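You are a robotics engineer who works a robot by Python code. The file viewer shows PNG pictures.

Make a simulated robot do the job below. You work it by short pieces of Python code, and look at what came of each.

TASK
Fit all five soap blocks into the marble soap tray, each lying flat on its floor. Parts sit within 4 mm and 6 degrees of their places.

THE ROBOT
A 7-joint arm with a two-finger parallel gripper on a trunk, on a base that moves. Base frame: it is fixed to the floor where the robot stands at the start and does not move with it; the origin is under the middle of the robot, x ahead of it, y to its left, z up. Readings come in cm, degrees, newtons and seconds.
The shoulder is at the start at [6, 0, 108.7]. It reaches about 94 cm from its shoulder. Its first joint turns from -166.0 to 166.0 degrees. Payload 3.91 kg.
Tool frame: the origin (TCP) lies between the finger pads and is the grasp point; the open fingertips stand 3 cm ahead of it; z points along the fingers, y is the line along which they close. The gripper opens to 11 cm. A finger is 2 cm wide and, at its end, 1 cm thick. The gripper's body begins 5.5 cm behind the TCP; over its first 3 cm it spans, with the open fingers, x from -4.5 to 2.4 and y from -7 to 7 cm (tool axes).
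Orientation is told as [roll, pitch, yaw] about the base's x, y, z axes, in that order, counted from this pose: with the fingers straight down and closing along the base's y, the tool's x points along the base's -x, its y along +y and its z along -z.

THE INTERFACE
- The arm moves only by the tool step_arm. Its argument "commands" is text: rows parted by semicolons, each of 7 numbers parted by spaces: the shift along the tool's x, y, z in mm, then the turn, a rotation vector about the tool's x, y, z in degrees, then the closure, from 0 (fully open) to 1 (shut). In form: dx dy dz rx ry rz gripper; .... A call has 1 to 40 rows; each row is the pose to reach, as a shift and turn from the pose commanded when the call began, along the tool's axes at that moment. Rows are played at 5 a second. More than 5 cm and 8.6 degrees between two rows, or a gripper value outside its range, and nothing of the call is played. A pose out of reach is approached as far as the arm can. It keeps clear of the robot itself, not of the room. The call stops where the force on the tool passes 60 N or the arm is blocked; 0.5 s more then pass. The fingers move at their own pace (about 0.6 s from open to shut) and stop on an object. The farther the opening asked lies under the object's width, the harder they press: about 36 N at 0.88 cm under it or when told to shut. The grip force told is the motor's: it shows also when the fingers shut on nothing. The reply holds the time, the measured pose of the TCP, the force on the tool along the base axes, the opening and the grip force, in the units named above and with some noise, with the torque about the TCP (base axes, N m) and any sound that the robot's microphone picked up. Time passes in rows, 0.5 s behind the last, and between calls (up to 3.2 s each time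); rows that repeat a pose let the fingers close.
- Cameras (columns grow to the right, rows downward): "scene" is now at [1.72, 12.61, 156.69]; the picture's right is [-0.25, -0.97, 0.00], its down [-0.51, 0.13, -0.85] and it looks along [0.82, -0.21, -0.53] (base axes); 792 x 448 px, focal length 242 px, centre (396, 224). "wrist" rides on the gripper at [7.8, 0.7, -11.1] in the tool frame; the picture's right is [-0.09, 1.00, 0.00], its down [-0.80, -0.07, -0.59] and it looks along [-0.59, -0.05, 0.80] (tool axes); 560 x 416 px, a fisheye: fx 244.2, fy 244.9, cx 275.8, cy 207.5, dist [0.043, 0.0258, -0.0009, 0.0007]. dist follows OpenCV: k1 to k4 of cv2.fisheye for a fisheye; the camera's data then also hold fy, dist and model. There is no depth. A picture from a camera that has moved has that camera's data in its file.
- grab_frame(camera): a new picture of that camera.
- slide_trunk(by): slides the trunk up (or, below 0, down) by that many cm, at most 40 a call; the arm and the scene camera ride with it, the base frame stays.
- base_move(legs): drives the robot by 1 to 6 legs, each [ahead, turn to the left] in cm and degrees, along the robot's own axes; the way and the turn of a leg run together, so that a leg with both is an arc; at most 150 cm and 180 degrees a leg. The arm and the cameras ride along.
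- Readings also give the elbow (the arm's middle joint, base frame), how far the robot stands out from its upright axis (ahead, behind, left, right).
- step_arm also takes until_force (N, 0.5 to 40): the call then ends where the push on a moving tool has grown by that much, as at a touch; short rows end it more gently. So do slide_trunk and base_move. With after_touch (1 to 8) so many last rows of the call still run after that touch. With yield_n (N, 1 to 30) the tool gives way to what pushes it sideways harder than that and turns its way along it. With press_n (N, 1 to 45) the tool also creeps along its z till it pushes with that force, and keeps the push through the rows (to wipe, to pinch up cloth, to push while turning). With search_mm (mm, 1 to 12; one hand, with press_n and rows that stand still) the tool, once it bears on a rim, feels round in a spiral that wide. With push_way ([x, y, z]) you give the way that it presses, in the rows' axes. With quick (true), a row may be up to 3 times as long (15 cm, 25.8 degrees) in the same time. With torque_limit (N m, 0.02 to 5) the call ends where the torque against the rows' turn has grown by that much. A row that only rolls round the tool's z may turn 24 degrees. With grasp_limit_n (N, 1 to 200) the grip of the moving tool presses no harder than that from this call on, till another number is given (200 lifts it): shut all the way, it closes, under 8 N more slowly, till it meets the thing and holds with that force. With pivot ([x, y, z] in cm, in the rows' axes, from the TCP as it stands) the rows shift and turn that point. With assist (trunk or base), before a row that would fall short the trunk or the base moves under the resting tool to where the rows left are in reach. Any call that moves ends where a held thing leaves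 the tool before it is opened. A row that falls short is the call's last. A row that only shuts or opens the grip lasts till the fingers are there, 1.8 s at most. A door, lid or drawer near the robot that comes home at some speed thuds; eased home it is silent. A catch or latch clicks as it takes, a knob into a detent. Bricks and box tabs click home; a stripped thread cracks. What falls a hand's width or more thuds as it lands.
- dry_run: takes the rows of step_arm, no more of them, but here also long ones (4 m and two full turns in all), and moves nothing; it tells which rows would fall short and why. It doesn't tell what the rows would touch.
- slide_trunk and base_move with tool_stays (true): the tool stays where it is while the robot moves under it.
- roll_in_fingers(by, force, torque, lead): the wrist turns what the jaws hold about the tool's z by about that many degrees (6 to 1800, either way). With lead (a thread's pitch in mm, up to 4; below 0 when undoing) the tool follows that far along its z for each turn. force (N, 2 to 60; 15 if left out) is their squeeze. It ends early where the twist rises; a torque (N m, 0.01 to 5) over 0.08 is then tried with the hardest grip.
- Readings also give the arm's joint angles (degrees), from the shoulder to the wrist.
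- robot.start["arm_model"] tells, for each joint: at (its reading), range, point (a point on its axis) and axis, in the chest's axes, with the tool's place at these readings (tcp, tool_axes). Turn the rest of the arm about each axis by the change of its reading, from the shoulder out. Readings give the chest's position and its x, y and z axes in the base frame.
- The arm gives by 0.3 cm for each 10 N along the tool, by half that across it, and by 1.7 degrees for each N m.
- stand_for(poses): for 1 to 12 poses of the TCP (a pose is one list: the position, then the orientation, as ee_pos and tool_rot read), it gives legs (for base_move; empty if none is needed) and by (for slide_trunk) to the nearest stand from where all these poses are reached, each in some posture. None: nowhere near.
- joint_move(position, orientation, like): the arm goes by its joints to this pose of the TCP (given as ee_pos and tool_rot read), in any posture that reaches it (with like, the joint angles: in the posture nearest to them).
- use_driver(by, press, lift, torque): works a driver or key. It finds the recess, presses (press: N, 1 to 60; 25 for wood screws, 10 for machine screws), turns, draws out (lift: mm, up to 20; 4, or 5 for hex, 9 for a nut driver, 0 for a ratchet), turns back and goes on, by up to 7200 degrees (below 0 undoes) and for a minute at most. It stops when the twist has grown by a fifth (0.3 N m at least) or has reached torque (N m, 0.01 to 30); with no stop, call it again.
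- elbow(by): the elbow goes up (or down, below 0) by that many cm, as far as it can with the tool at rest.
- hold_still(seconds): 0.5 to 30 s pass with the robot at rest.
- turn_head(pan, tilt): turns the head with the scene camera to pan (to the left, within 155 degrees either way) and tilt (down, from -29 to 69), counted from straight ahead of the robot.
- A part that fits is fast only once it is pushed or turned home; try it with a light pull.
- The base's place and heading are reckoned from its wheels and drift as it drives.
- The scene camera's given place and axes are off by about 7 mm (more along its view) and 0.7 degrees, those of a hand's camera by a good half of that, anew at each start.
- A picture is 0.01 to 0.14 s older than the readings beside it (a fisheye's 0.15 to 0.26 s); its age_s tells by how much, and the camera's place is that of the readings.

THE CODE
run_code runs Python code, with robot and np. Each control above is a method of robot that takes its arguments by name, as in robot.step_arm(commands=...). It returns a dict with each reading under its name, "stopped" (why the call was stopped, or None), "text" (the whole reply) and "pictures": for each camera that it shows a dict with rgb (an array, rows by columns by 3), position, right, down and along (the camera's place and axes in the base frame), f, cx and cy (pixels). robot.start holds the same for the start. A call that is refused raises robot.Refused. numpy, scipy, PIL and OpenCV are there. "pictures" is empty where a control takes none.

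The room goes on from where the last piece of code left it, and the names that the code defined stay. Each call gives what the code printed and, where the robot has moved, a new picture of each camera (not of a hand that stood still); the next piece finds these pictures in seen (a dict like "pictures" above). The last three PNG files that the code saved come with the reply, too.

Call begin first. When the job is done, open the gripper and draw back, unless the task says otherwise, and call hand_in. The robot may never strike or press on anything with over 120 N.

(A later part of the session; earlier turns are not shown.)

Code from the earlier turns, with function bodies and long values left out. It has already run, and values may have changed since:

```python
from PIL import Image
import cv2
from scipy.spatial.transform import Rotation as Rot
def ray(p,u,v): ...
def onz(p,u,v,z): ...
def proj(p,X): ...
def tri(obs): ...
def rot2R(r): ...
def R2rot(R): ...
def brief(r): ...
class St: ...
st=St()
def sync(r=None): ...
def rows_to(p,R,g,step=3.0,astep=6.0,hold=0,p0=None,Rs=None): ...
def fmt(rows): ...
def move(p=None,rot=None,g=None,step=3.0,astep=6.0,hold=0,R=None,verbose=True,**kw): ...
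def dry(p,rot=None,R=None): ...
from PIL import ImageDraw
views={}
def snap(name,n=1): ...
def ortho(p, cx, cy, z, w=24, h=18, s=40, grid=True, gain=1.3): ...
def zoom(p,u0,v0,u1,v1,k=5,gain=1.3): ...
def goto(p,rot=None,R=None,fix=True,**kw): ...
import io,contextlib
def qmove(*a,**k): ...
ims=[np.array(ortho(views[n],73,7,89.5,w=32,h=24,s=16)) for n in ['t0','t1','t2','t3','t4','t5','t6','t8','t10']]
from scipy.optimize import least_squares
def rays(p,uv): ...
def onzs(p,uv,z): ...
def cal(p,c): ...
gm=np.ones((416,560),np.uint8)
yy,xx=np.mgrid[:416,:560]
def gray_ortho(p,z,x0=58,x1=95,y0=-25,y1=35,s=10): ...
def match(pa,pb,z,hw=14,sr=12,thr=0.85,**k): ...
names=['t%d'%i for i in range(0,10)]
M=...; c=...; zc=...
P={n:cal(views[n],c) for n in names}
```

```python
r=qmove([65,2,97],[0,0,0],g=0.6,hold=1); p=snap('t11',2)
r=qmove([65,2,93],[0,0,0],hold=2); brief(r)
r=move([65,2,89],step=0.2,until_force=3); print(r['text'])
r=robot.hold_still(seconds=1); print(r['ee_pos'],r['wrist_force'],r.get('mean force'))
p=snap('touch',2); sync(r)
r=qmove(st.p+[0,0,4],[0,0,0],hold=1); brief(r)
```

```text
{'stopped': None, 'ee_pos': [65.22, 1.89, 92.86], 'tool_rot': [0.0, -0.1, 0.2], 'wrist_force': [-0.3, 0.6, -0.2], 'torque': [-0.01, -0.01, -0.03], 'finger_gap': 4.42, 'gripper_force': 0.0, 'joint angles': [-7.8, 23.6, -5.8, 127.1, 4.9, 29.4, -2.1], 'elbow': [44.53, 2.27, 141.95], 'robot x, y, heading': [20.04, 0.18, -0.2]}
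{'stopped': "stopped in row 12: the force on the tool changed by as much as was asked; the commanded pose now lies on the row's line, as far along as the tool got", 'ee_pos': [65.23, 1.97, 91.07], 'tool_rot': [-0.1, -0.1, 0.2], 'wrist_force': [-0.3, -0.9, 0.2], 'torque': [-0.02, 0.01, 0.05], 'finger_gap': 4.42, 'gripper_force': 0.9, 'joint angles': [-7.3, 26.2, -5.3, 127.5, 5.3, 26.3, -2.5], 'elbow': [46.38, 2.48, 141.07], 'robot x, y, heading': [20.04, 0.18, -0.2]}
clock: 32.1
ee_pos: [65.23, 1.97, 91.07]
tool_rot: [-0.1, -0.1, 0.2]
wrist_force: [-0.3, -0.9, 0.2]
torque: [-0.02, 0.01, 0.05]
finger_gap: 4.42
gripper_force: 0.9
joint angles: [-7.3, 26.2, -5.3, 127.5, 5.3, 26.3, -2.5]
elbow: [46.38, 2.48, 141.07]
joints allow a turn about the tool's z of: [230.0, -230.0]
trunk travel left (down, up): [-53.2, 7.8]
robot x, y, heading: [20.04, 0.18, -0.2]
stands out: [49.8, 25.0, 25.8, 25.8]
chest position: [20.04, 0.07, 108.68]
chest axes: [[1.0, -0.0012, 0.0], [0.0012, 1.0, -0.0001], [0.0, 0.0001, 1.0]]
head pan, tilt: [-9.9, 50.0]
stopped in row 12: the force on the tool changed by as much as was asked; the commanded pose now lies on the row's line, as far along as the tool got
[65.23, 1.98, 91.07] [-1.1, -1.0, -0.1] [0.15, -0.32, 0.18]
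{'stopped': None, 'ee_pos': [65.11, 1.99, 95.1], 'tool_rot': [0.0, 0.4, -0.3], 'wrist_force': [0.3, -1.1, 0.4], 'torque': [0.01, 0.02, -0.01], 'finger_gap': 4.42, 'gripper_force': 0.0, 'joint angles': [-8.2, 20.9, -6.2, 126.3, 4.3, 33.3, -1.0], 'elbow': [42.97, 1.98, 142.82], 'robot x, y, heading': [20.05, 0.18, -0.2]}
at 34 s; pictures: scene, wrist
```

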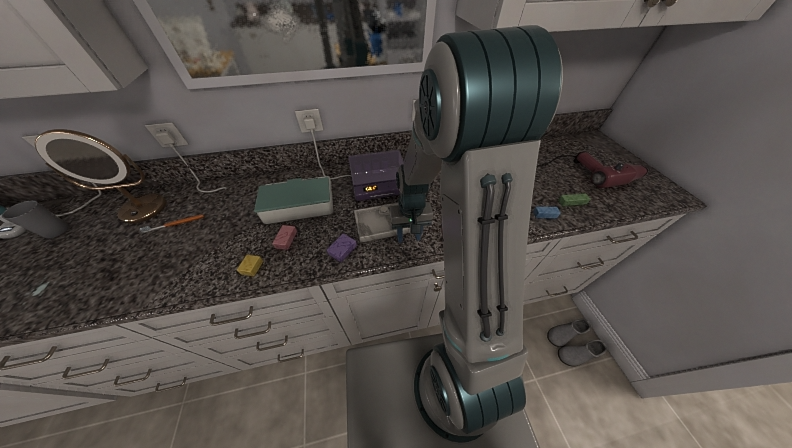

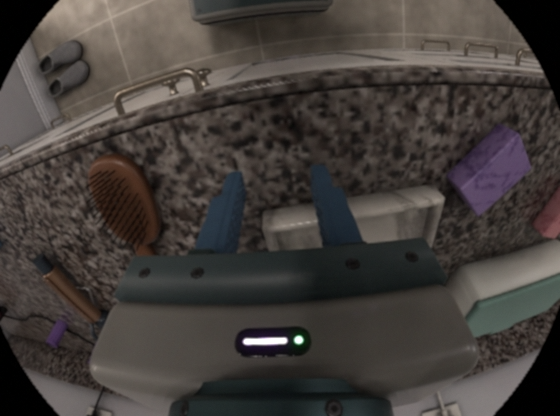

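```python
ZC=88.05
names=['t%d'%i for i in range(0,10)]+['t11']
c=np.array([-0.2,0.17,0.2,-0.13,-0.35,-0.35])
def calv(p,c,e):
    q=cal(p,c); Rm=Rot.from_rotvec(np.radians(e[:3])).as_matrix()
    q['position']=q['position']+e[3:6]
    for k in('right','down','along'): q[k]=Rm@q[k]
    return q
M={}
for i,a in enumerate(names):
    for b in names[i+1:]:
        m=match(cal(views[a],c),cal(views[b],c),ZC,sr=6,thr=0.88)
        if len(m)>5: M[a,b]=m[::2]
def res(x,w=1):
    P={n:calv(views[n],x[:6],x[6+6*i:12+6*i]) for i,n in enumerate(names)}
    e=x[6:].reshape(-1,6)
    return np.concatenate([(onzs(P[a],m[:,:2],ZC)-onzs(P[b],m[:,2:],ZC))[:,:2].ravel() for (a,b),m in M.items()]+[(e[:,:3]*0.3*w).ravel(),(e[:,3:]*0.6*w).ravel()])
sol=least_squares(res,np.r_[c,np.zeros(6*len(names))],loss='soft_l1',f_scale=0.03,max_nfev=30)
rr=res(sol.x); print(sol.x[:6].round(3),np.median(abs(rr)),np.percentile(abs(rr),90)); print(sol.x[6:].reshape(-1,6).round(2))
Image.fromarray(np.array(ortho(seen['scene'],80,-5,ZC+1,w=140,h=55,s=12,grid=False,gain=1.6))).save('a.png')
for n,a in [('box fl',(264,222)),('box fr',(332,213)),('purple box fl',(357,199)),('fr',(408,193)),('blue',(547,214)),('green',(575,202)),('pink',(284,240)),('yellow',(249,268)),('dryer',(600,185))]:
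    print(n,onz(seen['scene'],*a,ZC).round(1))
```

```text
[-0.246 -0.101  0.133 -0.303 -9.828 19.583] 0.0006388410101294539 0.0023390866851732486
[[-0.    0.   -0.    0.14  0.03 -3.01]
 [-0.   -0.    0.02 -2.7   0.02  0.96]
 [-0.   -0.    0.01  0.97  5.76  0.  ]
 [-0.   -0.    0.    1.18 -5.94  0.11]
 [ 0.    0.01 -0.01  0.   -1.15 -0.94]
 [ 0.    0.01 -0.02 -0.88 -0.04  0.06]
 [ 0.    0.    0.01 -0.19  0.12 -0.73]
 [ 0.   -0.   -0.01 -0.82 -0.    0.1 ]
 [ 0.    0.    0.   -6.71 -0.01 -0.32]
 [-0.   -0.   -0.02  0.95 -0.15 -7.64]
 [-0.   -0.    0.02  7.91  0.99  1.97]]
box fl [83.9 50.3 88. ]
box fr [84.2 26.4 88. ]
purple box fl [89.9 16.8 88. ]
fr [89.8 -3.4 88. ]
blue [ 70.  -51.3  88. ]
green [ 73.8 -65.4  88. ]
pink [74.5 42.3 88. ]
yellow [65.3 51.6 88. ]
dryer [ 80.9 -81.8  88. ]
at 34 s; pictures: a.png
```

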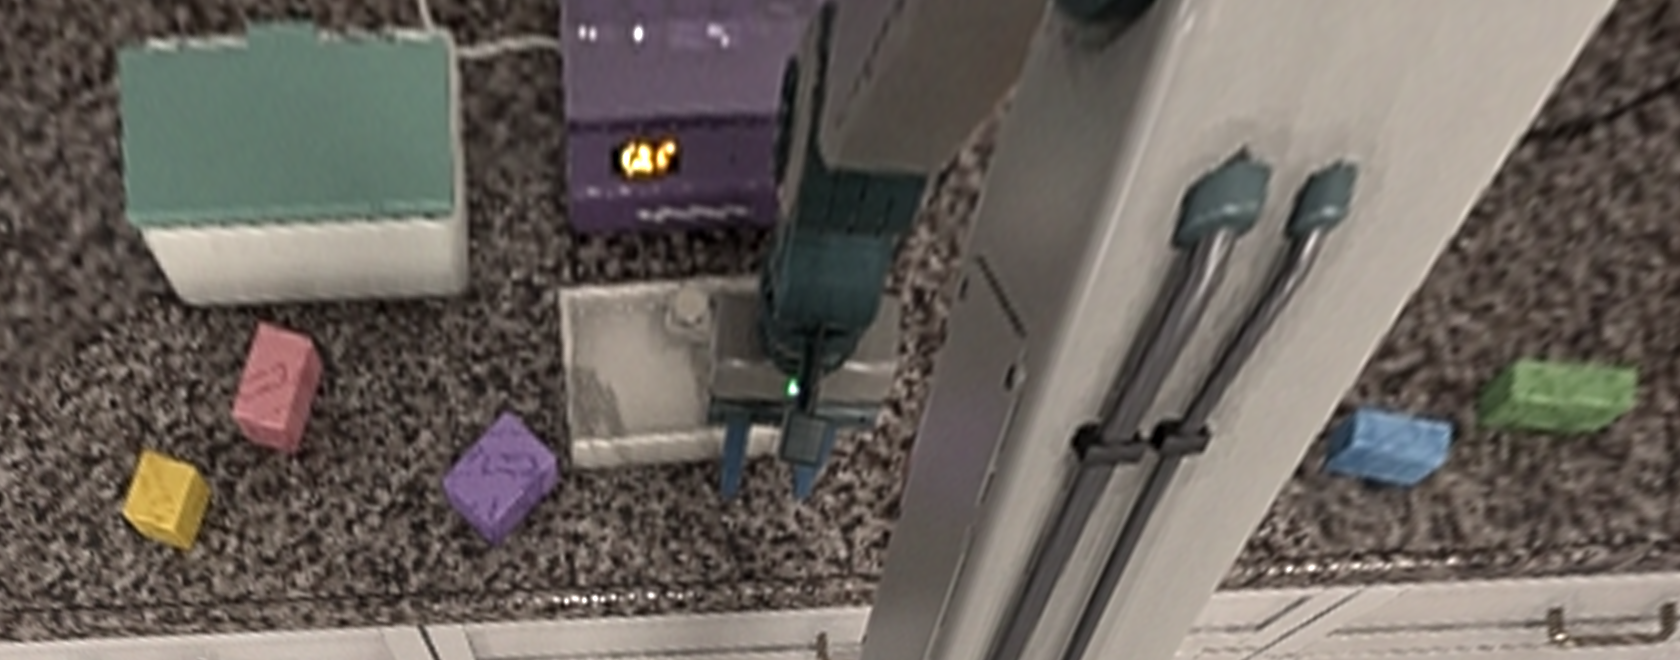

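```python
def pres(Pa,Pb,m,z):
    return np.r_[(proj(Pb,onzs(Pa,m[:,:2],z))-m[:,2:]).ravel(),(proj(Pa,onzs(Pb,m[:,2:],z))-m[:,:2]).ravel()]
def res0(x):
    P={n:cal(views[n],x[:6]) for n in names}
    return np.concatenate([pres(P[a],P[b],m,x[6]) for (a,b),m in M.items()])
sol=least_squares(res0,np.r_[c,ZC],loss='soft_l1',f_scale=0.5); rr=res0(sol.x); print(sol.x.round(3),np.median(abs(rr)),np.percentile(abs(rr),90))
def res(x,w=1):
    P={n:calv(views[n],x[:6],x[6+6*i:12+6*i]) for i,n in enumerate(names)}
    e=x[6:].reshape(-1,6)
    return np.concatenate([pres(P[a],P[b],m,ZC) for (a,b),m in M.items()]+[(e[:,:3]*8*w).ravel(),(e[:,3:]*12*w).ravel()])
sol=least_squares(res,np.r_[c,np.zeros(6*len(names))],loss='soft_l1',f_scale=1.0,max_nfev=30)
rr=res(sol.x); print(sol.x[:6].round(3),np.median(abs(rr)),np.percentile(abs(rr),90)); print(sol.x[6:].reshape(-1,6).round(2))
```

```text
[-0.175  0.192  0.187 -0.127 -0.349 -0.425 87.951] 0.6274890920513627 2.475234849487441
[-0.165 -0.149  0.162  0.002 -0.313 -0.511] 0.09927193930998612 0.618368329534519
[[-0.15  0.12 -0.01  0.04  0.02 -0.11]
 [-0.01 -0.12  0.12  0.02  0.04 -0.01]
 [-0.05  0.08  0.03 -0.04 -0.06 -0.01]
 [-0.03 -0.02  0.   -0.04  0.01 -0.03]
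 [ 0.06  0.18 -0.06  0.03 -0.   -0.03]
 [ 0.12  0.25 -0.13 -0.   -0.   -0.01]
 [-0.01  0.01  0.08 -0.14 -0.08  0.12]
 [ 0.07 -0.04 -0.12  0.05 -0.    0.02]
 [ 0.01 -0.06  0.08  0.01 -0.08 -0.08]
 [-0.1  -0.03 -0.09 -0.06  0.12  0.05]
 [-0.02  0.04  0.08  0.23  0.04  0.31]]
at 34 s; pictures: none, as the robot has not moved
```

```python
CAL=sol.x[:6].copy()
REF={n:calv(views[n],CAL,sol.x[6+6*i:12+6*i]) for i,n in enumerate(names)}
def look(n,p_,ro,k=2,**kw):
    r=qmove(p_,ro,hold=3,astep=8,**kw); p=snap(n,k); p['rd']=r
    print(n,r['ee_pos'],r['tool_rot'],r['joint angles'],r['wrist_force'])
    return p
def sheet(ns,cols=3,fn='a.png'):
    ims=[np.clip(views[n]['rgb']*1.3,0,255).astype(np.uint8) for n in ns]
    while len(ims)%cols: ims.append(ims[0]*0)
    Image.fromarray(np.vstack([np.hstack(ims[i:i+cols]) for i in range(0,len(ims),cols)])).save(fn)
qmove([65,2,99],[0,0,0],g=0)
look('a0',[72,16,98],[0,0,0]); look('a1',[72,23,96.5],[0,0,0]); look('a2',[66,23,97],[0,0,0]); look('a3',[72,31,98],[0,0,0])
look('a4',[78,41,99],[0,0,0]); look('a5',[72,41,97],[0,0,0]); look('a6',[75,49,98],[0,0,0]);look('a7',[70,51,96.5],[0,0,0]); look('a8',[65,56,97],[0,0,0])
sheet(['a%d'%i for i in range(9)])
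```

```text
a0 [71.9, 15.89, 97.92] [0.1, 0.3, -0.3] [-21.7, 28.0, -3.4, 106.9, 2.6, 45.5, 17.1] [-0.1, -0.9, 0.4]
a1 [71.95, 22.86, 96.43] [0.1, 0.3, -0.3] [-28.4, 32.8, -2.6, 101.6, 2.3, 45.9, 24.8] [-0.2, -0.4, 0.2]
a2 [65.86, 22.91, 97.13] [0.1, 0.3, -0.4] [-31.6, 25.9, -2.3, 112.7, 2.0, 41.6, 28.2] [0.0, -0.6, -0.4]
a3 [71.84, 31.0, 97.69] [0.1, 0.4, -0.2] [-35.2, 36.3, -1.8, 92.1, 1.7, 51.8, 32.8] [0.4, 0.5, 0.8]
a4 [77.86, 40.75, 98.81] [0.1, 0.4, -0.2] [-38.8, 51.7, -1.5, 60.8, 1.6, 67.7, 37.5] [-1.1, 0.0, 0.7]
a5 [71.88, 40.84, 96.97] [0.1, 0.2, -0.3] [-42.4, 45.4, -1.4, 76.5, 1.5, 58.4, 40.8] [0.1, -0.7, 0.1]
a6 [74.95, 48.6, 98.23] [0.1, 0.4, -0.3] [-45.3, 58.4, -1.2, 48.8, 1.4, 73.0, 44.4] [0.1, 0.4, -0.2]
a7 [69.84, 50.69, 96.59] [0.1, 0.4, -0.4] [-49.7, 55.2, -1.2, 57.9, 1.4, 67.1, 48.7] [0.0, -0.3, -0.4]
a8 [64.84, 55.8, 96.88] [0.1, 0.4, -0.3] [-55.5, 56.9, -1.1, 53.8, 1.3, 69.4, 54.7] [0.6, 0.0, -0.7]
at 48 s; pictures: scene, wrist, a.png
```

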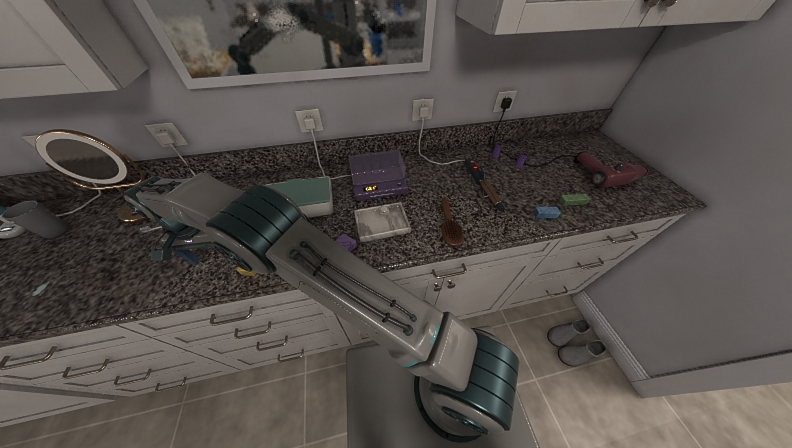

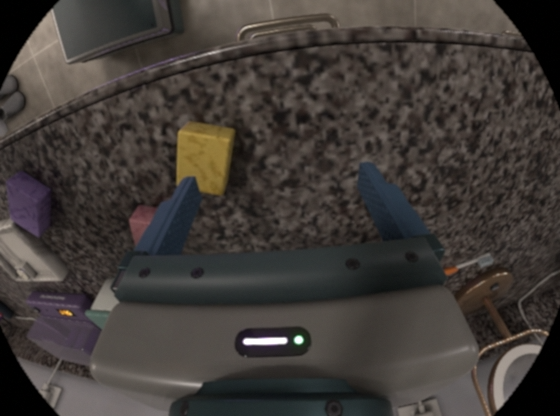

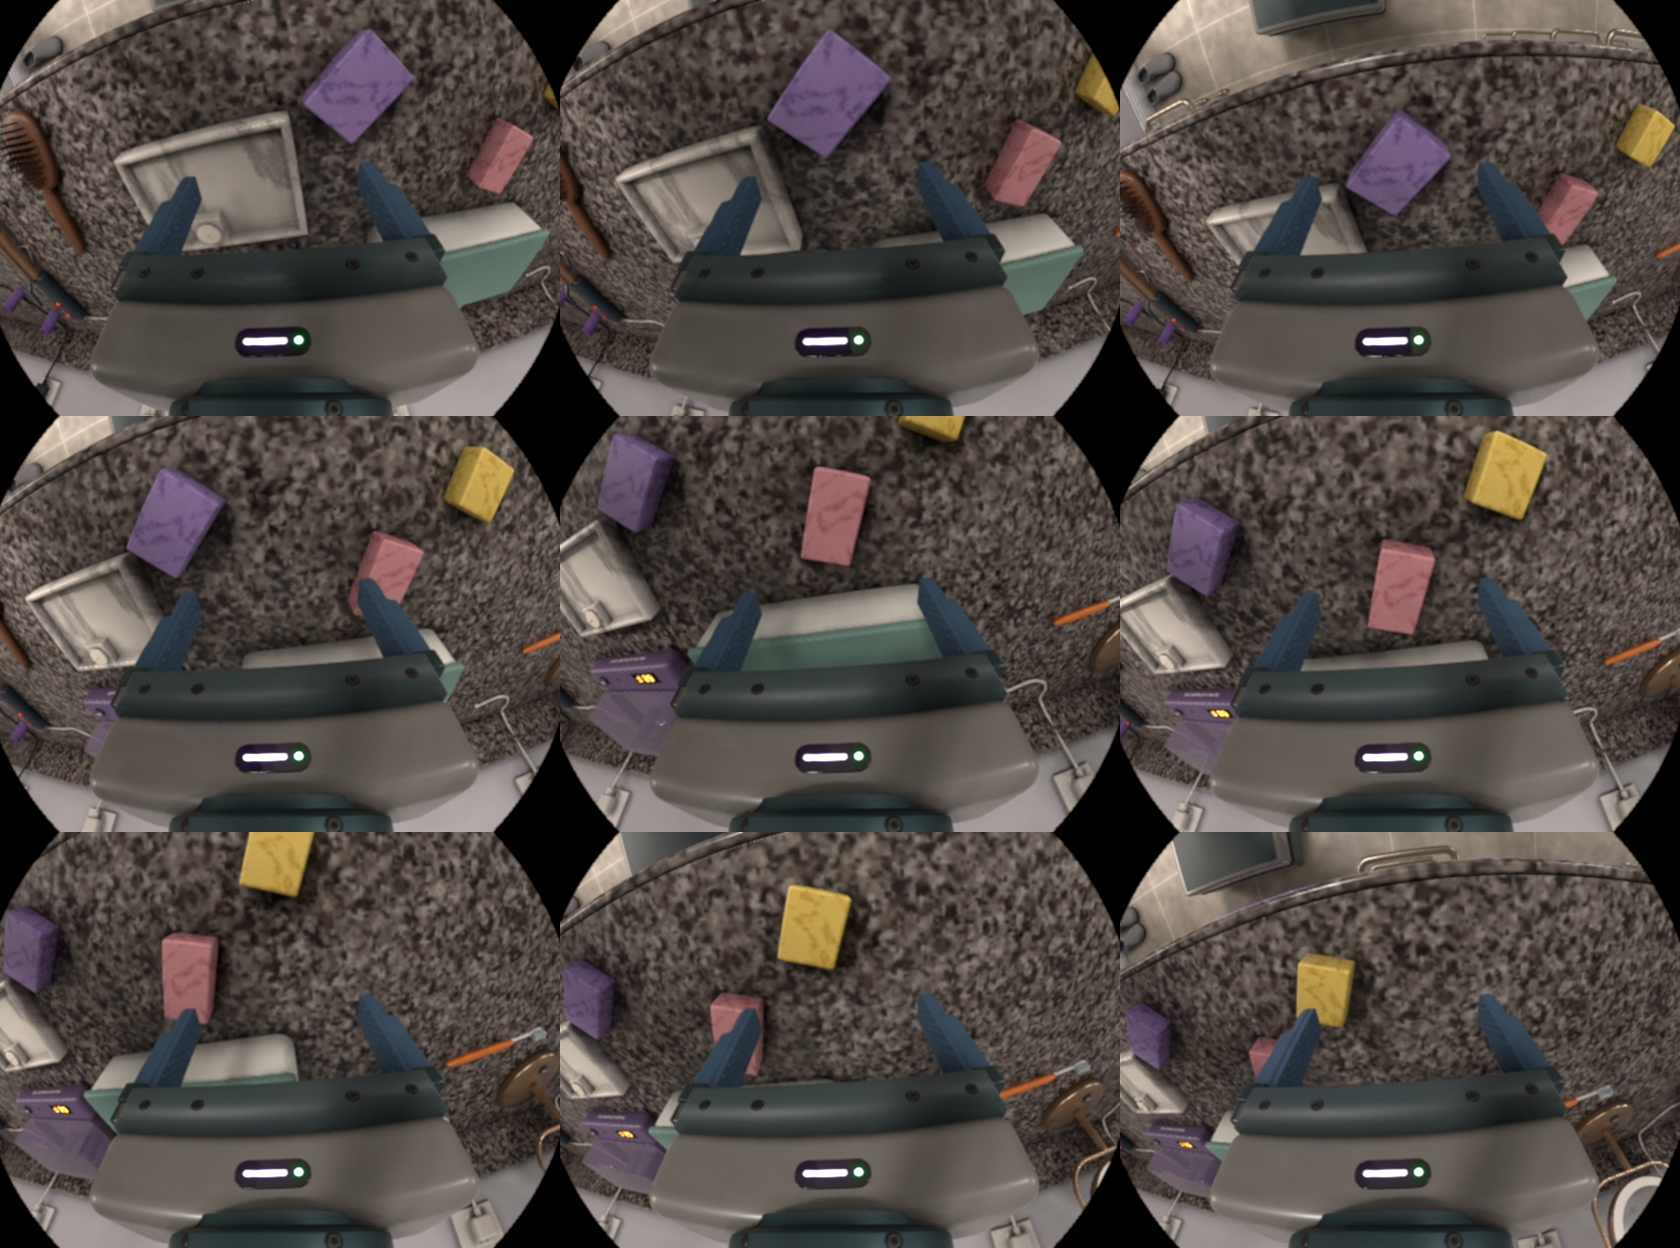

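```python
from scipy.spatial import ConvexHull
from scipy import ndimage as ndi
def match2(pa,pb,z,sr=6,thr=0.88):
    m=(np.array(pa['position'])+np.array(pb['position']))/2
    return match(pa,pb,z,sr=sr,thr=thr,x0=58,x1=90,y0=m[1]-25,y1=m[1]+25)
def refine(ns,fixed=(),w=1,sr=6,maxd=22,verbose=True):
    P0={n:cal(views[n],CAL) for n in ns}; P0.update({n:REF[n] for n in fixed})
    MM={}
    al=list(ns)+list(fixed)
    for i,a in enumerate(ns):
        for b in al[i+1:]:
            if np.linalg.norm(P0[a]['position']-P0[b]['position'])>maxd: continue
            m=match2(P0[a],P0[b],ZC,sr=sr)
            if len(m)>8: MM[a,b]=m[::max(1,len(m)//60)]
    def PP(x):
        P=dict(P0); P.update({n:calv(views[n],CAL,x[6*i:6*i+6]) for i,n in enumerate(ns)}); return P
    def res(x):
        P=PP(x); e=x.reshape(-1,6)
        return np.concatenate([pres(P[a],P[b],m,ZC) for (a,b),m in MM.items()]+[(e[:,:3]*8*w).ravel(),(e[:,3:]*12*w).ravel()])
    so=least_squares(res,np.zeros(6*len(ns)),loss='soft_l1',f_scale=0.5,max_nfev=25)
    rr=res(so.x)
    if verbose: print(len(MM),'pairs; med',np.median(abs(rr)).round(2)); print(so.x.reshape(-1,6).round(2))
    P=PP(so.x)
    for n in ns: REF[n]=P[n]
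    return so.x.reshape(-1,6)
refine(['a%d'%i for i in range(9)],fixed=['t0','t3','t4','t9'])
def score(rgb,col):
    R,G,B=[np.asarray(rgb,float)[...,i] for i in range(3)]
    return {'purple':B-G-0.0*R,'pink':R-1.25*G+0.0*B,'yellow':(R+G)/2-1.2*B,'blue':B-R,'green':G-(R+B)/2}[col]
def boxpts(b,rr=0.0):
    x,y,yaw,L,W,H=b[:6]; z0=b[6] if len(b)>6 else ZC
    ca,sa=np.cos(np.radians(yaw)),np.sin(np.radians(yaw))
    return np.array([[x+ca*i*L/2-sa*j*W/2,y+sa*i*L/2+ca*j*W/2,z0+k*H] for k in(0,1) for i,j in[(-1,-1),(1,-1),(1,1),(-1,1)]])
EDG=[(0,1),(1,2),(2,3),(3,0),(4,5),(5,6),(6,7),(7,4),(0,4),(1,5),(2,6),(3,7)]
def overlay(p,boxes,k=5,pad=20,pts=None,gain=1.3,win=None):
    uv=np.vstack([proj(p,b if np.ndim(b)==2 else boxpts(b)) for b in boxes])
    u0,v0=np.maximum(uv.min(0).astype(int)-pad,0); u1,v1=np.minimum(uv.max(0).astype(int)+pad,[560,416])
    if win: u0,v0,u1,v1=win
    im=zoom(p,u0,v0,u1,v1,k,gain); d=ImageDraw.Draw(im)
    for b in boxes:
        B=b if np.ndim(b)==2 else boxpts(b)
        for i,j in EDG:
            q=proj(p,B[i]+np.linspace(0,1,12)[:,None]*(B[j]-B[i]))
            d.line([tuple(t) for t in (q-[u0,v0]+0.5)*k],fill=(0,255,0))
    if pts is not None:
        for t in (pts-[u0,v0]+0.5)*k: d.ellipse([t[0]-1,t[1]-1,t[0]+1,t[1]+1],fill=(255,0,0))
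    return im
def contour(p,col,seed,mask=gm):
    sc=cv2.GaussianBlur(score(p['rgb'],col).astype(np.float32),(0,0),0.5)
    u,v=np.round(proj(p,seed)).astype(int)
    top=np.median(sc[max(v-4,0):v+5,u-4:u+5])
    lab,_=ndi.label(sc>0.3*top); m=ndi.binary_fill_holes(lab==lab[v,u])
    cs,_=cv2.findContours(m.astype(np.uint8),cv2.RETR_EXTERNAL,cv2.CHAIN_APPROX_NONE); cs=max(cs,key=len)[:,0].astype(float)
    sm=ndi.gaussian_filter1d(cs,3,axis=0,mode='wrap'); t=np.roll(sm,-1,0)-np.roll(sm,1,0); t/=np.linalg.norm(t,axis=1)[:,None]
    n=np.c_[t[:,1],-t[:,0]]; n*=np.sign(((sm-sm.mean(0))*n).sum(1))[:,None]
    ss=np.arange(-4,4.01,0.25); out=[]
    for c0,n0 in zip(sm,n):
        q=c0+ss[:,None]*n0
        if q.min()<1 or q[:,1].max()>414 or q[:,0].max()>558 or mask[q[:,1].astype(int),q[:,0].astype(int)].min()==0: continue
        pr=ndi.map_coordinates(sc,[q[:,1],q[:,0]],order=3,prefilter=False)
        gr=-np.gradient(pr); i=gr.argmax()
        if i<3 or i>len(ss)-4: continue
        wv=np.maximum(gr-0.5*gr[i],0); out.append(c0+n0*(wv@ss)/wv.sum())
    return np.array(out)
def sil_res(p,B,pts):
    C=np.stack([p['right'],p['down'],p['along']]); o=p['position']
    ax=B.mean(0)-o; ax/=np.linalg.norm(ax); e1=np.cross(ax,[1,0.1,0]); e1/=np.linalg.norm(e1); e2=np.cross(ax,e1); E=np.stack([e1,e2,ax])
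    q=(B-o)@E.T; q=q[:,:2]/q[:,2:]
    d=rays(p,pts)@E.T; d=d[:,:2]/d[:,2:]
    h=ConvexHull(q).equations
    return (d@h[:,:2].T+h[:,2]).max(1)*244
def fitblock(col,ns,b0,fixdims=False):
    cs={n:contour(REF[n],col,[b0[0],b0[1],ZC+b0[5]]) for n in ns}
    def full(x): return np.r_[x,b0[3:]] if fixdims else x
    f=lambda x: np.concatenate([sil_res(REF[n],boxpts(full(x)),cs[n]) for n in ns])
    so=least_squares(f,np.array(b0[:3] if fixdims else b0,float),loss='cauchy',f_scale=0.5)
    print(col,full(so.x).round(2),'res',np.median(abs(f(so.x))).round(2))
    return full(so.x),cs
def tile(ims,cols,fn='a.png'):
    w=max(i.size[0] for i in ims); h=max(i.size[1] for i in ims); rows=-(-len(ims)//cols)
    o=Image.new('RGB',(w*cols,h*rows))
    for k,i in enumerate(ims): o.paste(i,((k%cols)*w,(k//cols)*h))
    o.save(fn)
BL={}; ims=[]
for col,ns,b0 in [('purple',['a0','a1','a2','a3','a4'],[67,23,-40,7,5.5,2.6]),('pink',['a4','a5','a1','a6'],[74,42,-15,7,4,2.6]),('yellow',['a7','a5','a3','a8'],[65,51,-15,5.5,4,2.6])]:
    b,cs=fitblock(col,ns,b0); BL[col]=b
    ims+=[overlay(REF[n],[b],k=4,pad=8,pts=cs[n]) for n in ns[:3]]
tile(ims,3)
```

```text
32 pairs; med 0.05
[[ 0.11 -0.04  0.06 -0.06 -0.07  0.04]
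 [ 0.19 -0.08  0.07 -0.06 -0.02 -0.16]
 [ 0.12  0.03  0.16  0.02 -0.04 -0.1 ]
 [ 0.16 -0.02  0.07 -0.11 -0.12  0.13]
 [ 0.04 -0.08  0.07 -0.08 -0.08  0.  ]
 [ 0.13  0.03  0.03 -0.03 -0.1  -0.13]
 [-0.03 -0.03  0.04 -0.05  0.   -0.14]
 [ 0.07 -0.1   0.01 -0.03 -0.06 -0.1 ]
 [ 0.07 -0.05  0.09  0.01 -0.13 -0.03]]
purple [ 66.77  22.76 -42.5    7.51   5.29   2.76] res 0.21
pink [ 73.61  40.79 -16.71   7.52   4.32   2.67] res 0.33
yellow [ 64.53  49.53 -18.82   5.26   4.18   2.76] res 0.31
at 48 s; pictures: a.png
```

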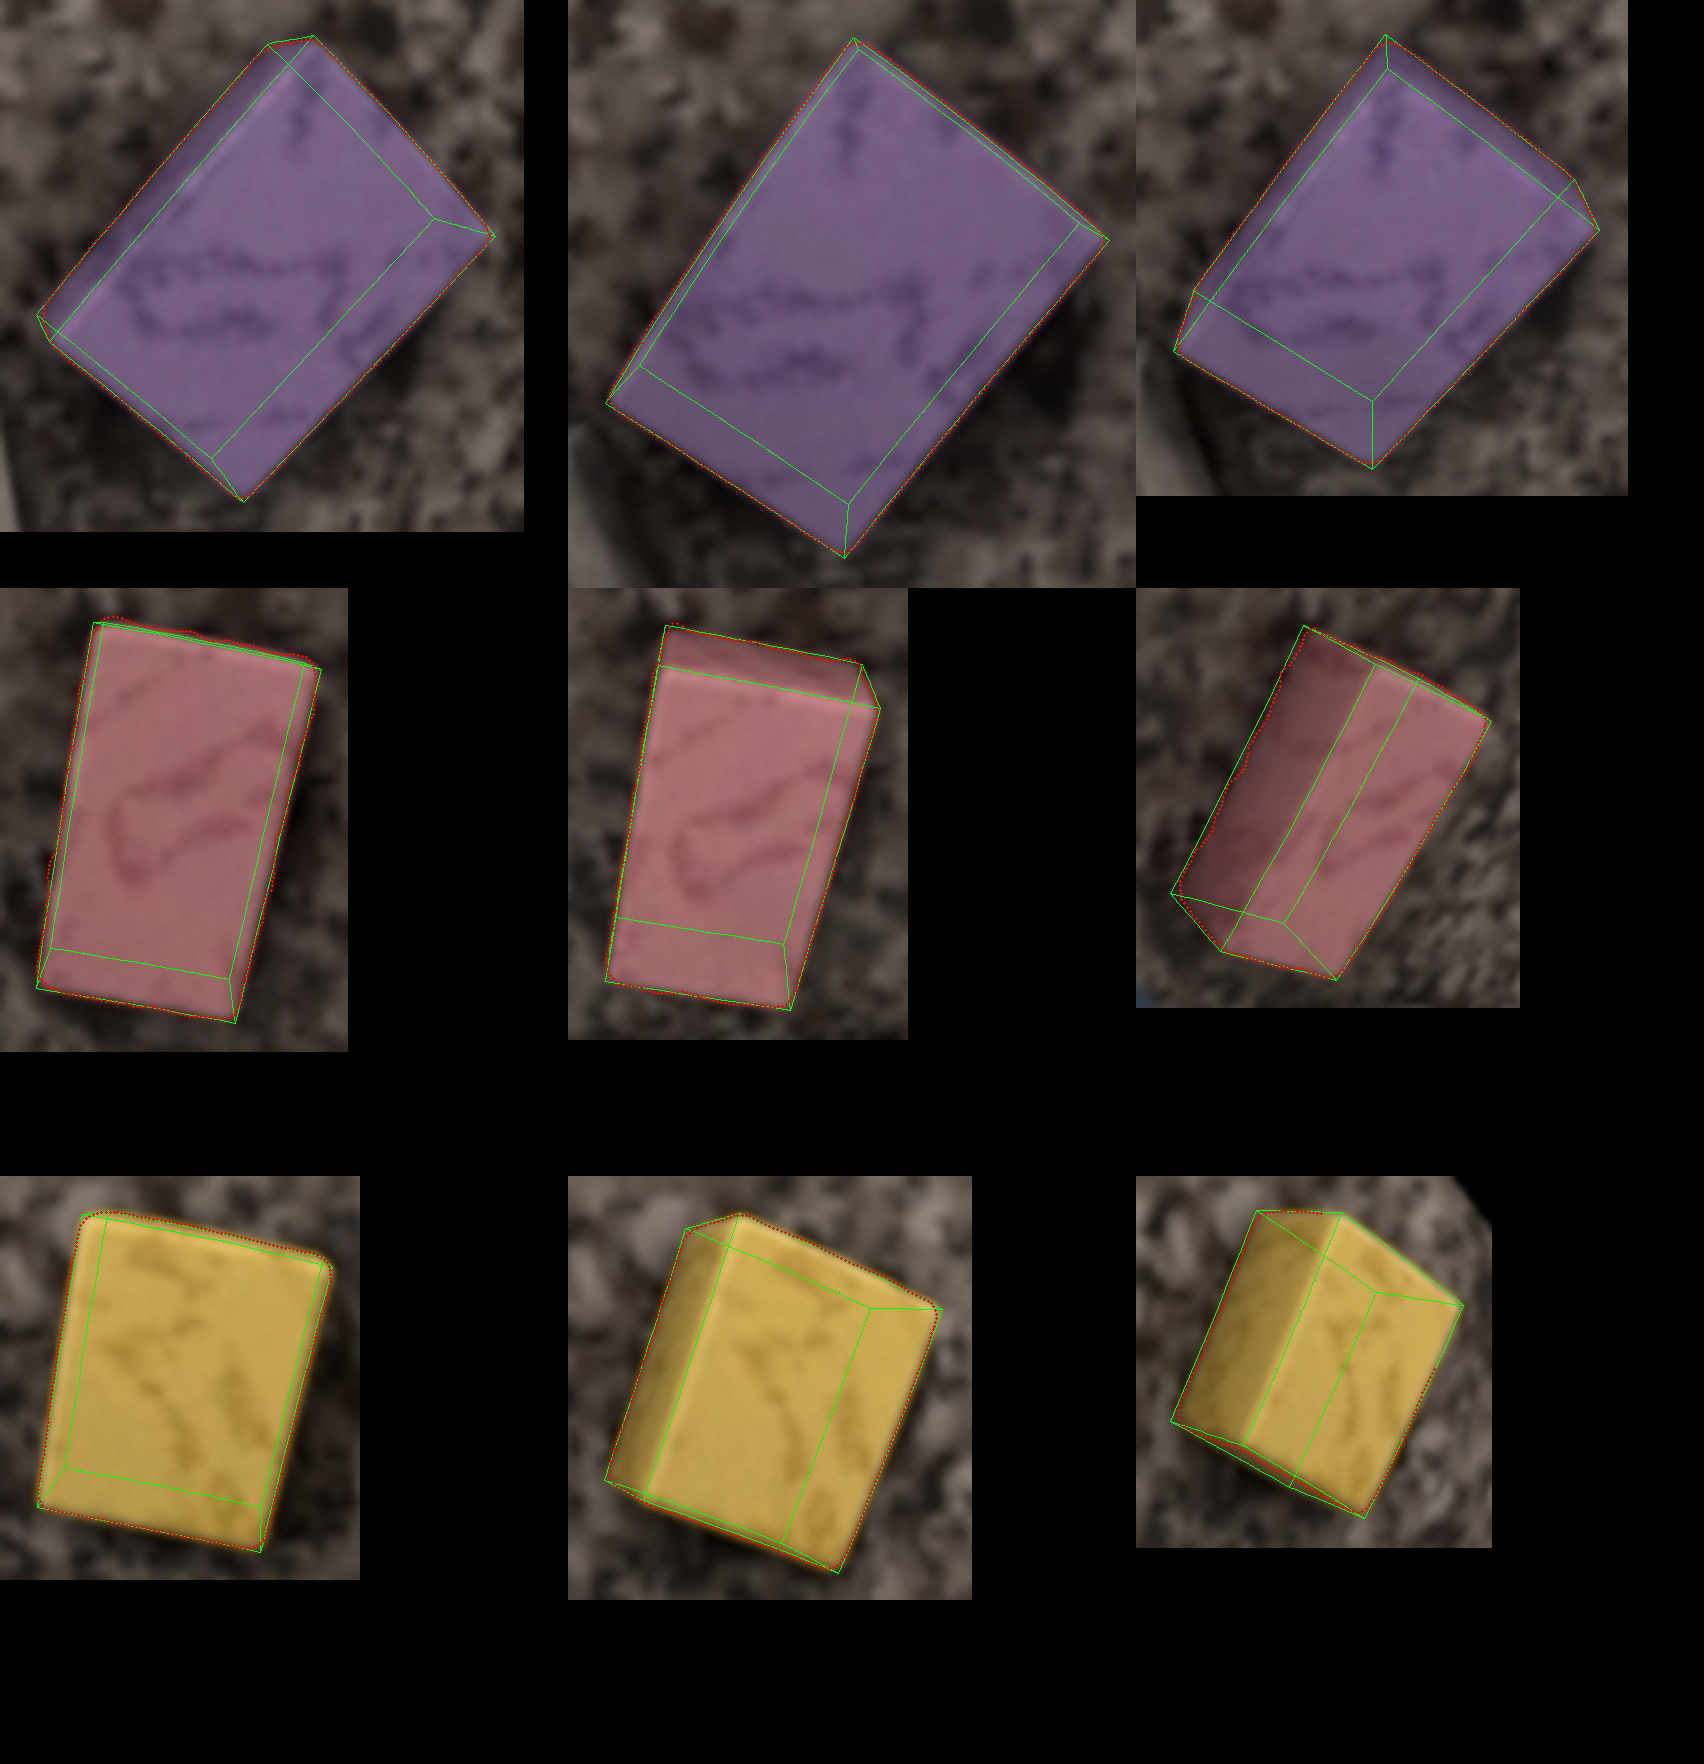

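```python
def edge_pts(p,B,sign_n=None,rng=3,mask=gm,img=None):
    pass
def tray_cont(p,b):
    B=boxpts(b); uv=[]
    g=np.asarray(p['rgb'],float).mean(-1)
    o=p['position']; ax=B.mean(0)-o; ax/=np.linalg.norm(ax); e1=np.cross(ax,[1,0.1,0]); e1/=np.linalg.norm(e1); E=np.stack([e1,np.cross(ax,e1),ax])
    q=(B-o)@E.T; hv=ConvexHull(q[:,:2]/q[:,2:]).vertices; cen=proj(p,B.mean(0)); ss=np.arange(-4,4.01,0.25); out=[]
    for i,j in zip(hv,np.roll(hv,-1)):
        L=np.linalg.norm(B[i]-B[j])
        if L<5: continue
        for t in np.linspace(0.06,0.94,int(L*2)):
            c0=proj(p,B[i]+t*(B[j]-B[i])); d=proj(p,B[i]+(t+0.01)*(B[j]-B[i]))-c0; d/=np.linalg.norm(d); n=np.array([d[1],-d[0]]); n*=np.sign(n@(c0-cen))
            qq=c0+ss[:,None]*n
            if qq.min()<5 or qq[:,1].max()>410 or qq[:,0].max()>554 or gm[qq[:,1].astype(int),qq[:,0].astype(int)].min()==0: continue
            pr=np.mean([ndi.map_coordinates(g,[qq[:,1]+k*d[1],qq[:,0]+k*d[0]],order=3,prefilter=False) for k in(-2,0,2)],0)
            gr=-np.gradient(pr); k=gr.argmax()
            if k<3 or k>len(ss)-4 or gr[k]<2: continue
            wv=np.maximum(gr-0.6*gr[k],0); out.append(c0+n*(wv@ss)/wv.sum())
    return np.array(out)
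tb=np.array([76.0,9.2,4.5,12.9,17.4,2.2]); ns=['t2','t3','t4','t5','t6','t8','t9','a0','a1']
for it in range(4):
    cs={n:tray_cont(REF[n],tb) for n in ns}
    f=lambda x: np.concatenate([sil_res(REF[n],boxpts(x),cs[n]) for n in ns])
    so=least_squares(f,tb,loss='cauchy',f_scale=0.5); tb=so.x; print(tb.round(2),np.median(abs(f(tb))))
tile([overlay(REF[n],[tb],k=4,pad=8,pts=cs[n]) for n in ['t3','t5','t8','a0']],2)
def ortho_t(p,t,z,w=20,h=15,s=45,gain=1.4):
    W=int(w*s);H=int(h*s); vs=-(np.arange(W)-W/2+0.5)/s; us=-(np.arange(H)-H/2+0.5)/s
    U,V=np.meshgrid(us,vs,indexing='ij'); ca,sa=np.cos(np.radians(t[2])),np.sin(np.radians(t[2]))
    X=np.stack([t[0]+ca*U-sa*V,t[1]+sa*U+ca*V,np.full(U.shape,z)],-1)
    uv=proj(p,X).astype(np.float32)
    im=Image.fromarray(np.clip(gain*cv2.remap(np.asarray(p['rgb'],np.float32),uv[...,0],uv[...,1],cv2.INTER_CUBIC),0,255).astype(np.uint8))
    d=ImageDraw.Draw(im)
    for x in range(-int(h/2),int(h/2)+1):
        v=-x*s+H/2-0.5; d.line([(0,v),(8,v)],fill=(255,255,0)); d.text((10,v-5),str(x),fill=(255,255,0))
    for y in range(-int(w/2),int(w/2)+1):
        u=-y*s+W/2-0.5; d.line([(u,0),(u,8)],fill=(255,255,0)); d.text((u-5,10),str(y),fill=(255,255,0))
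    return im
tile([ortho_t(REF[n],tb,ZC+tb[5]) for n in ['t3','t5','t8','t6']],2,'b.png')
```

```text
[75.81  9.27  5.42 12.57 17.04  2.4 ] 0.19046485269001678
[75.81  9.27  5.43 12.56 17.03  2.41] 0.20172483541065955
[75.81  9.27  5.43 12.56 17.03  2.41] 0.19936963802439117
[75.81  9.27  5.43 12.56 17.03  2.41] 0.19962859792810556
at 48 s; pictures: a.png, b.png
```

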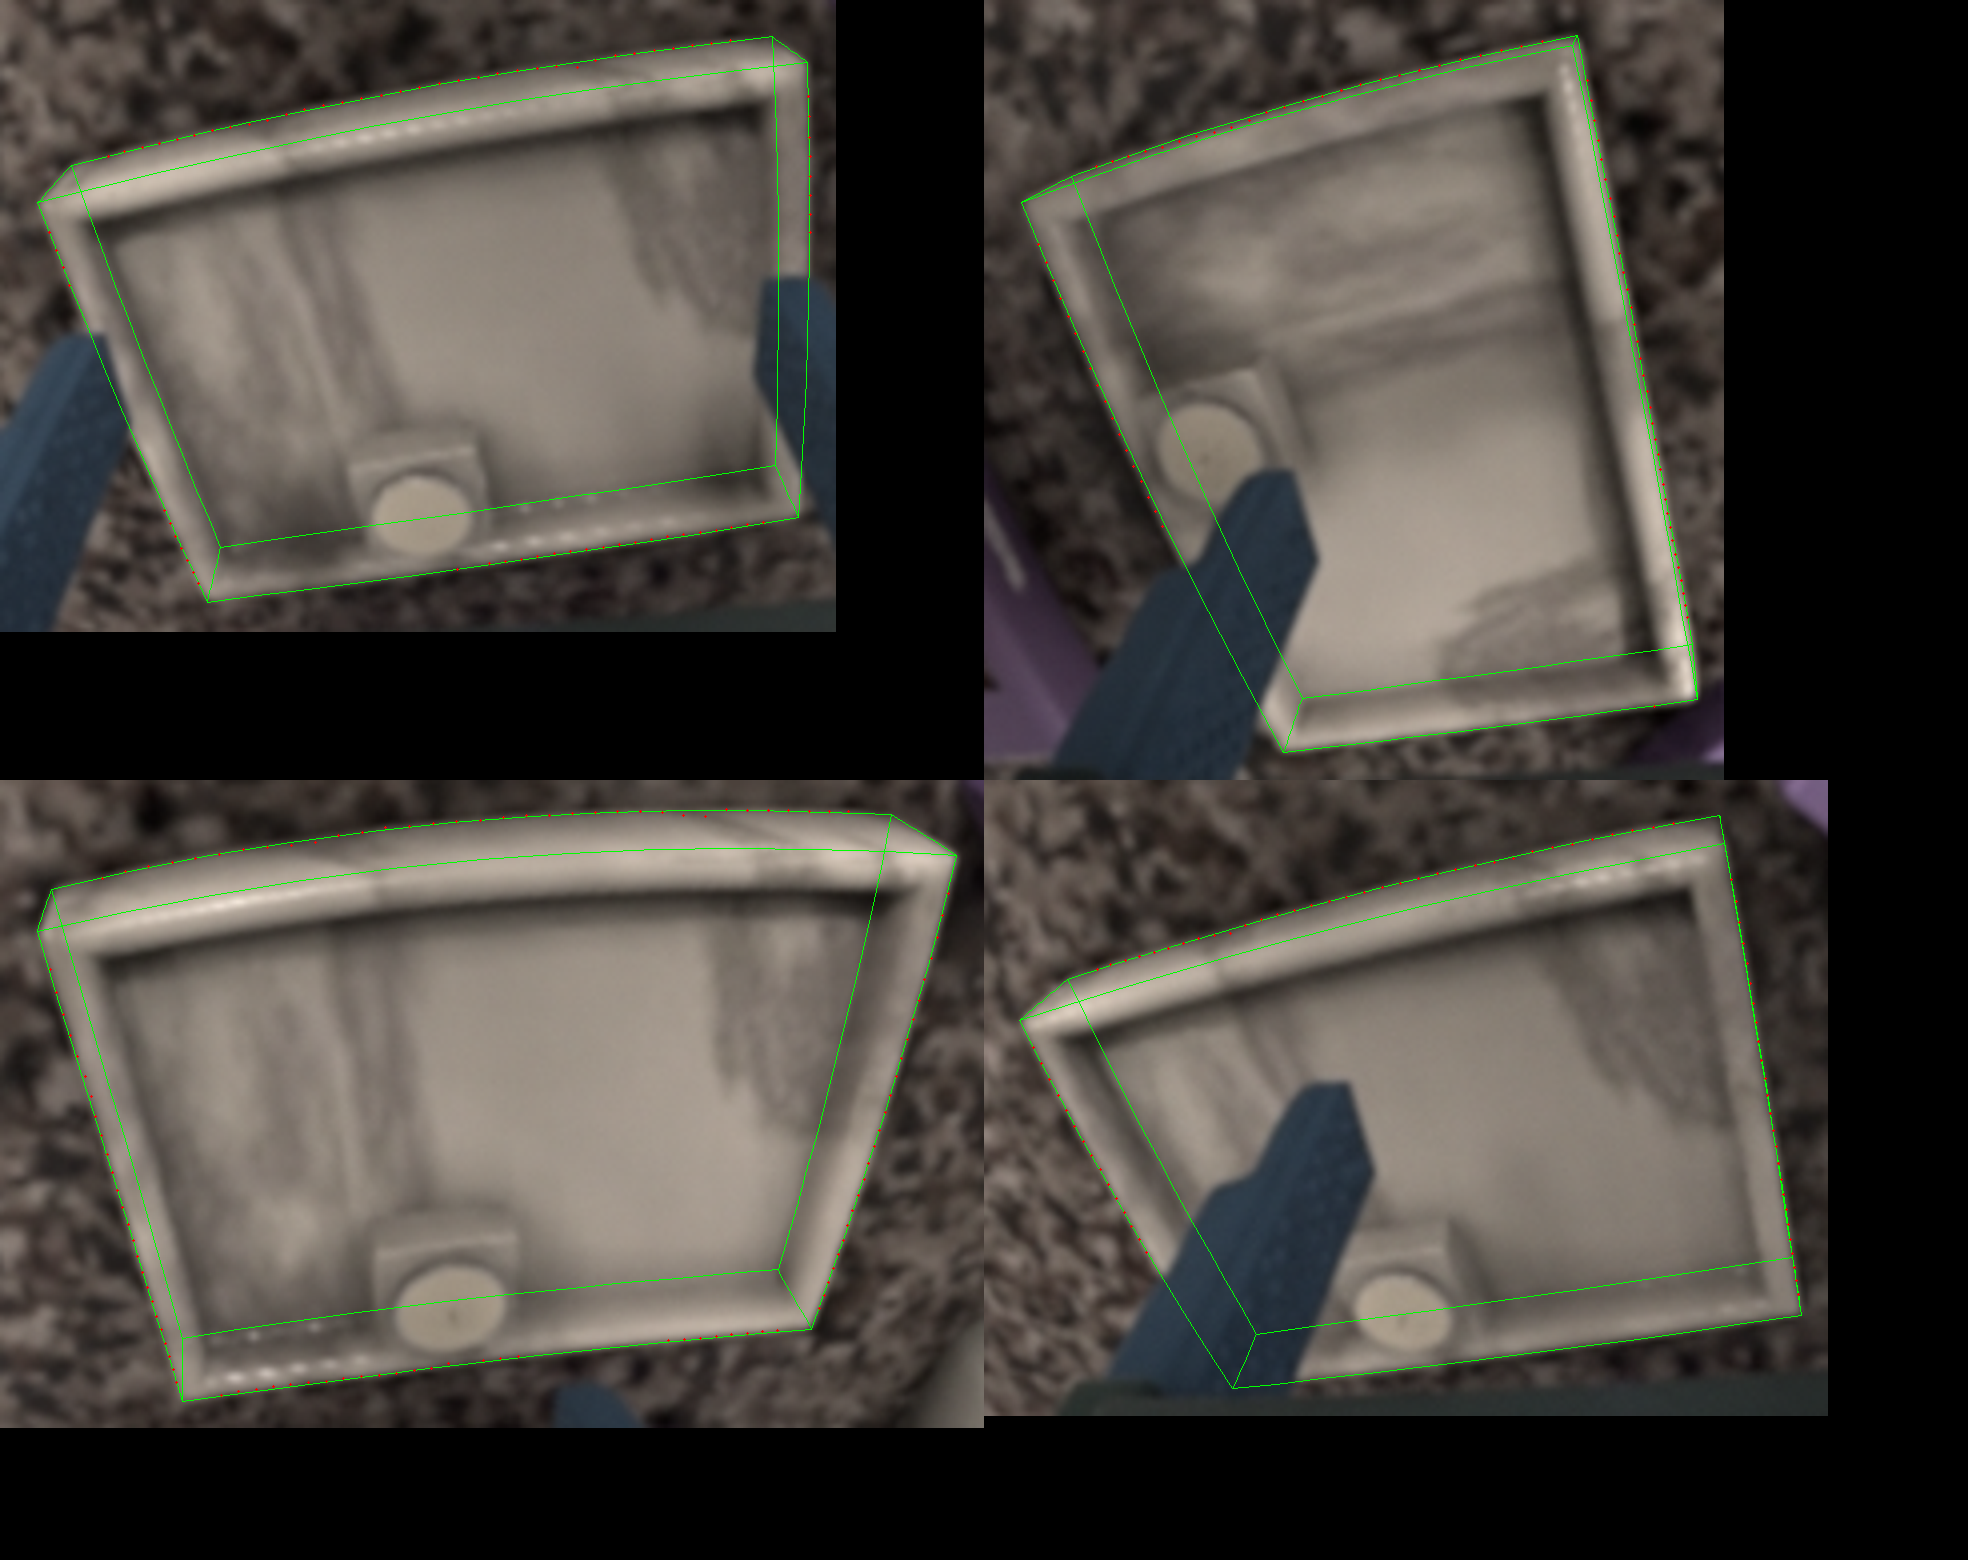

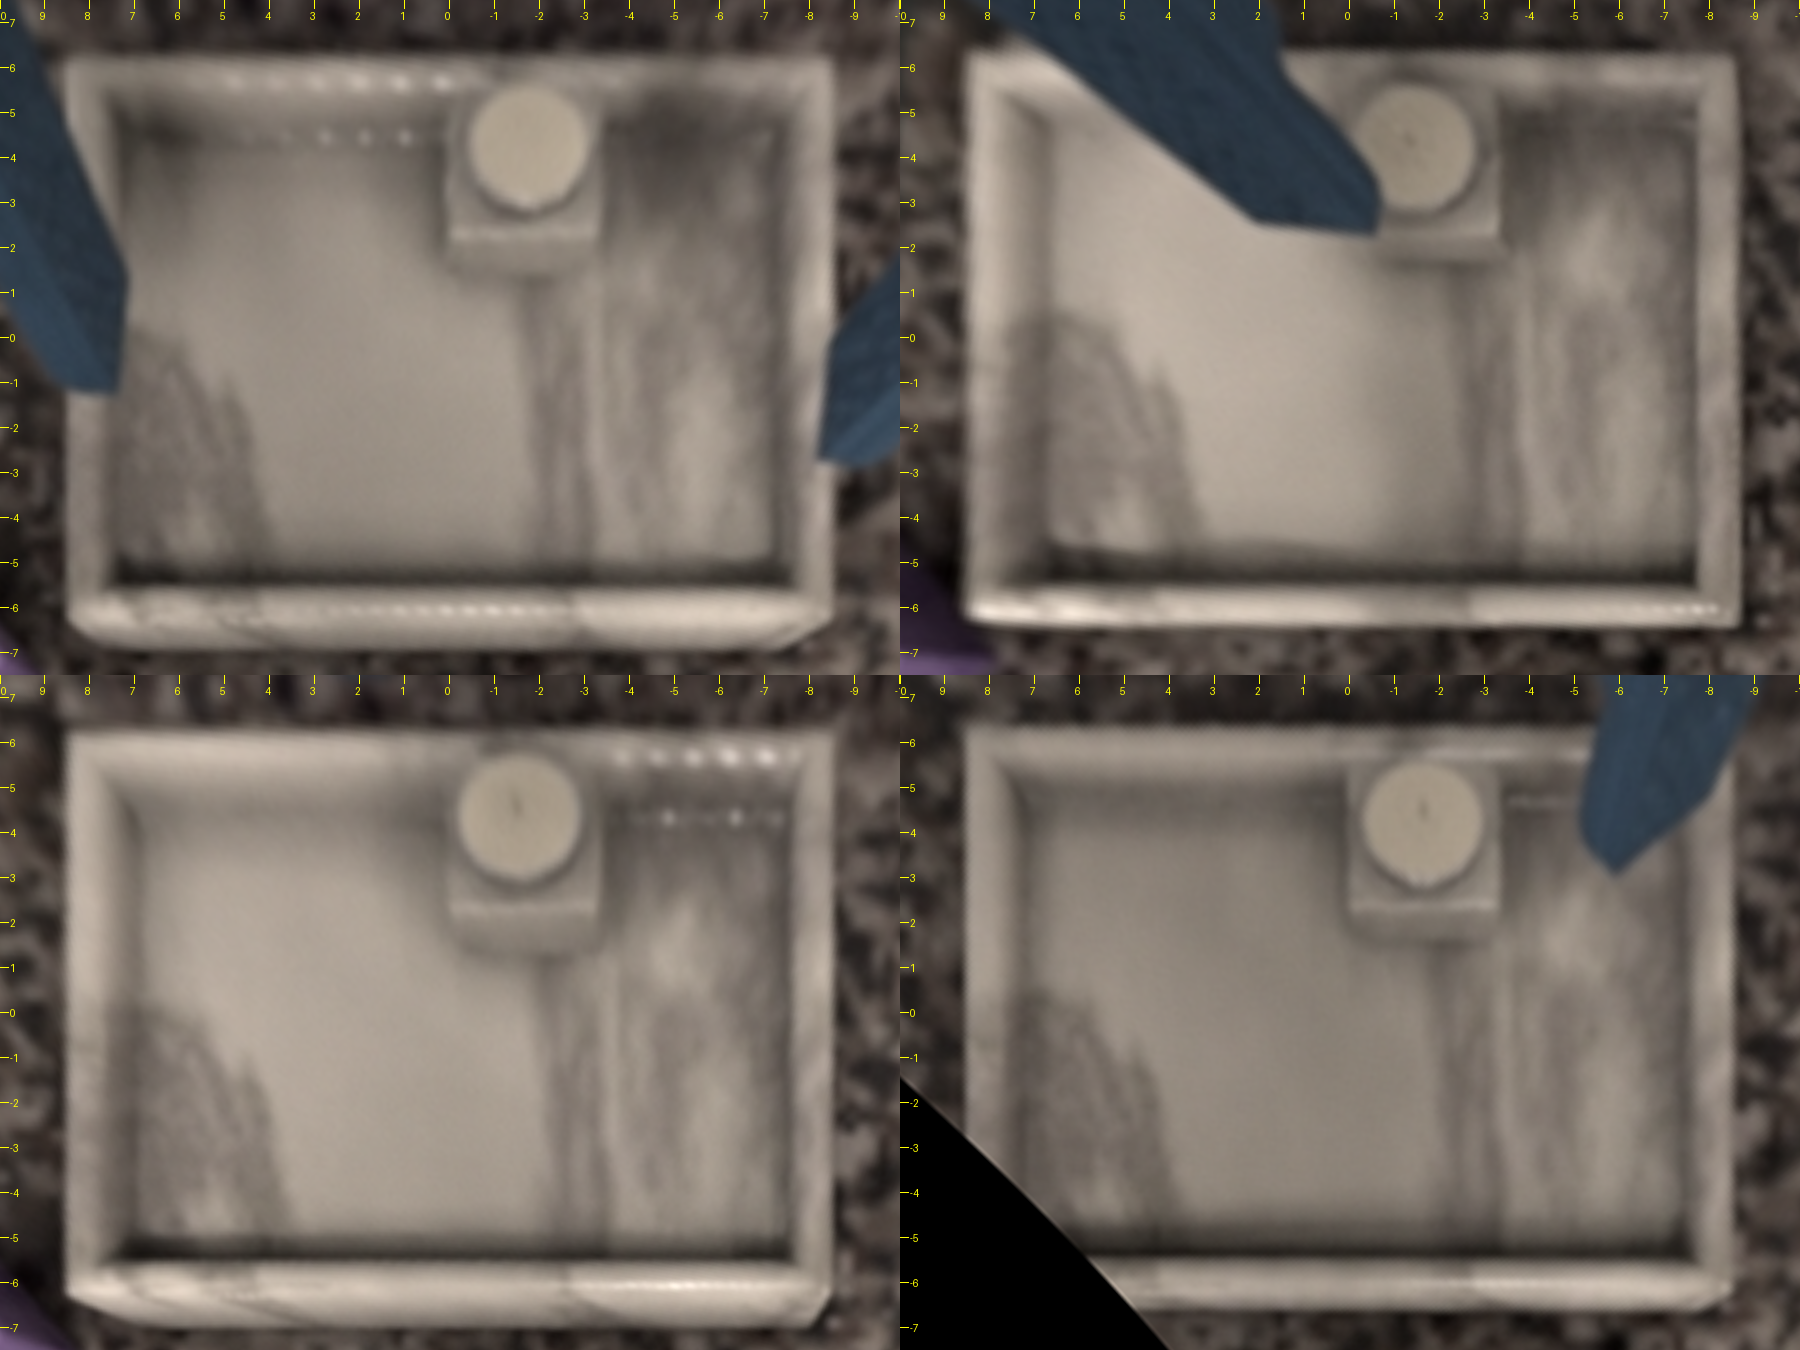

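```python
qmove([62,45,106],[0,0,0]); r=qmove([58,5,108],[0,0,0]); brief(r)
ims=[]
for pan,tilt in [(150,55),(-150,55),(-60,60),(70,60)]:
    robot.turn_head(pan=pan,tilt=tilt); p=robot.grab_frame(camera='scene')['pictures']['scene']
    im=Image.fromarray(p['rgb']); d=ImageDraw.Draw(im)
    for x in range(-80,81,20):
        for y in range(-100,81,20):
            X=np.array([x,y,0.])
            if (X-p['position'])@p['along']>20:
                u,v=proj(p,X); d.ellipse([u-1,v-1,u+1,v+1],fill=(255,0,0))
                if x%40==0 and y%40==0: d.text((u+2,v),'%d,%d'%(x,y),fill=(255,255,0))
    ims.append(im)
tile(ims,2)
r=robot.turn_head(pan=-10,tilt=50)
```

```text
{'stopped': None, 'ee_pos': [58.06, 4.69, 108.09], 'tool_rot': [0.2, 0.4, -0.2], 'wrist_force': [0.2, -0.3, 0.2], 'torque': [0.02, -0.04, 0.03], 'finger_gap': 11.0, 'gripper_force': 0.0, 'joint angles': [-23.7, -2.2, -15.3, 129.8, -0.4, 52.7, 8.8], 'elbow': [28.34, 0.03, 146.69], 'robot x, y, heading': [20.04, 0.18, -0.2]}
at 66 s; pictures: scene, wrist, a.png
```

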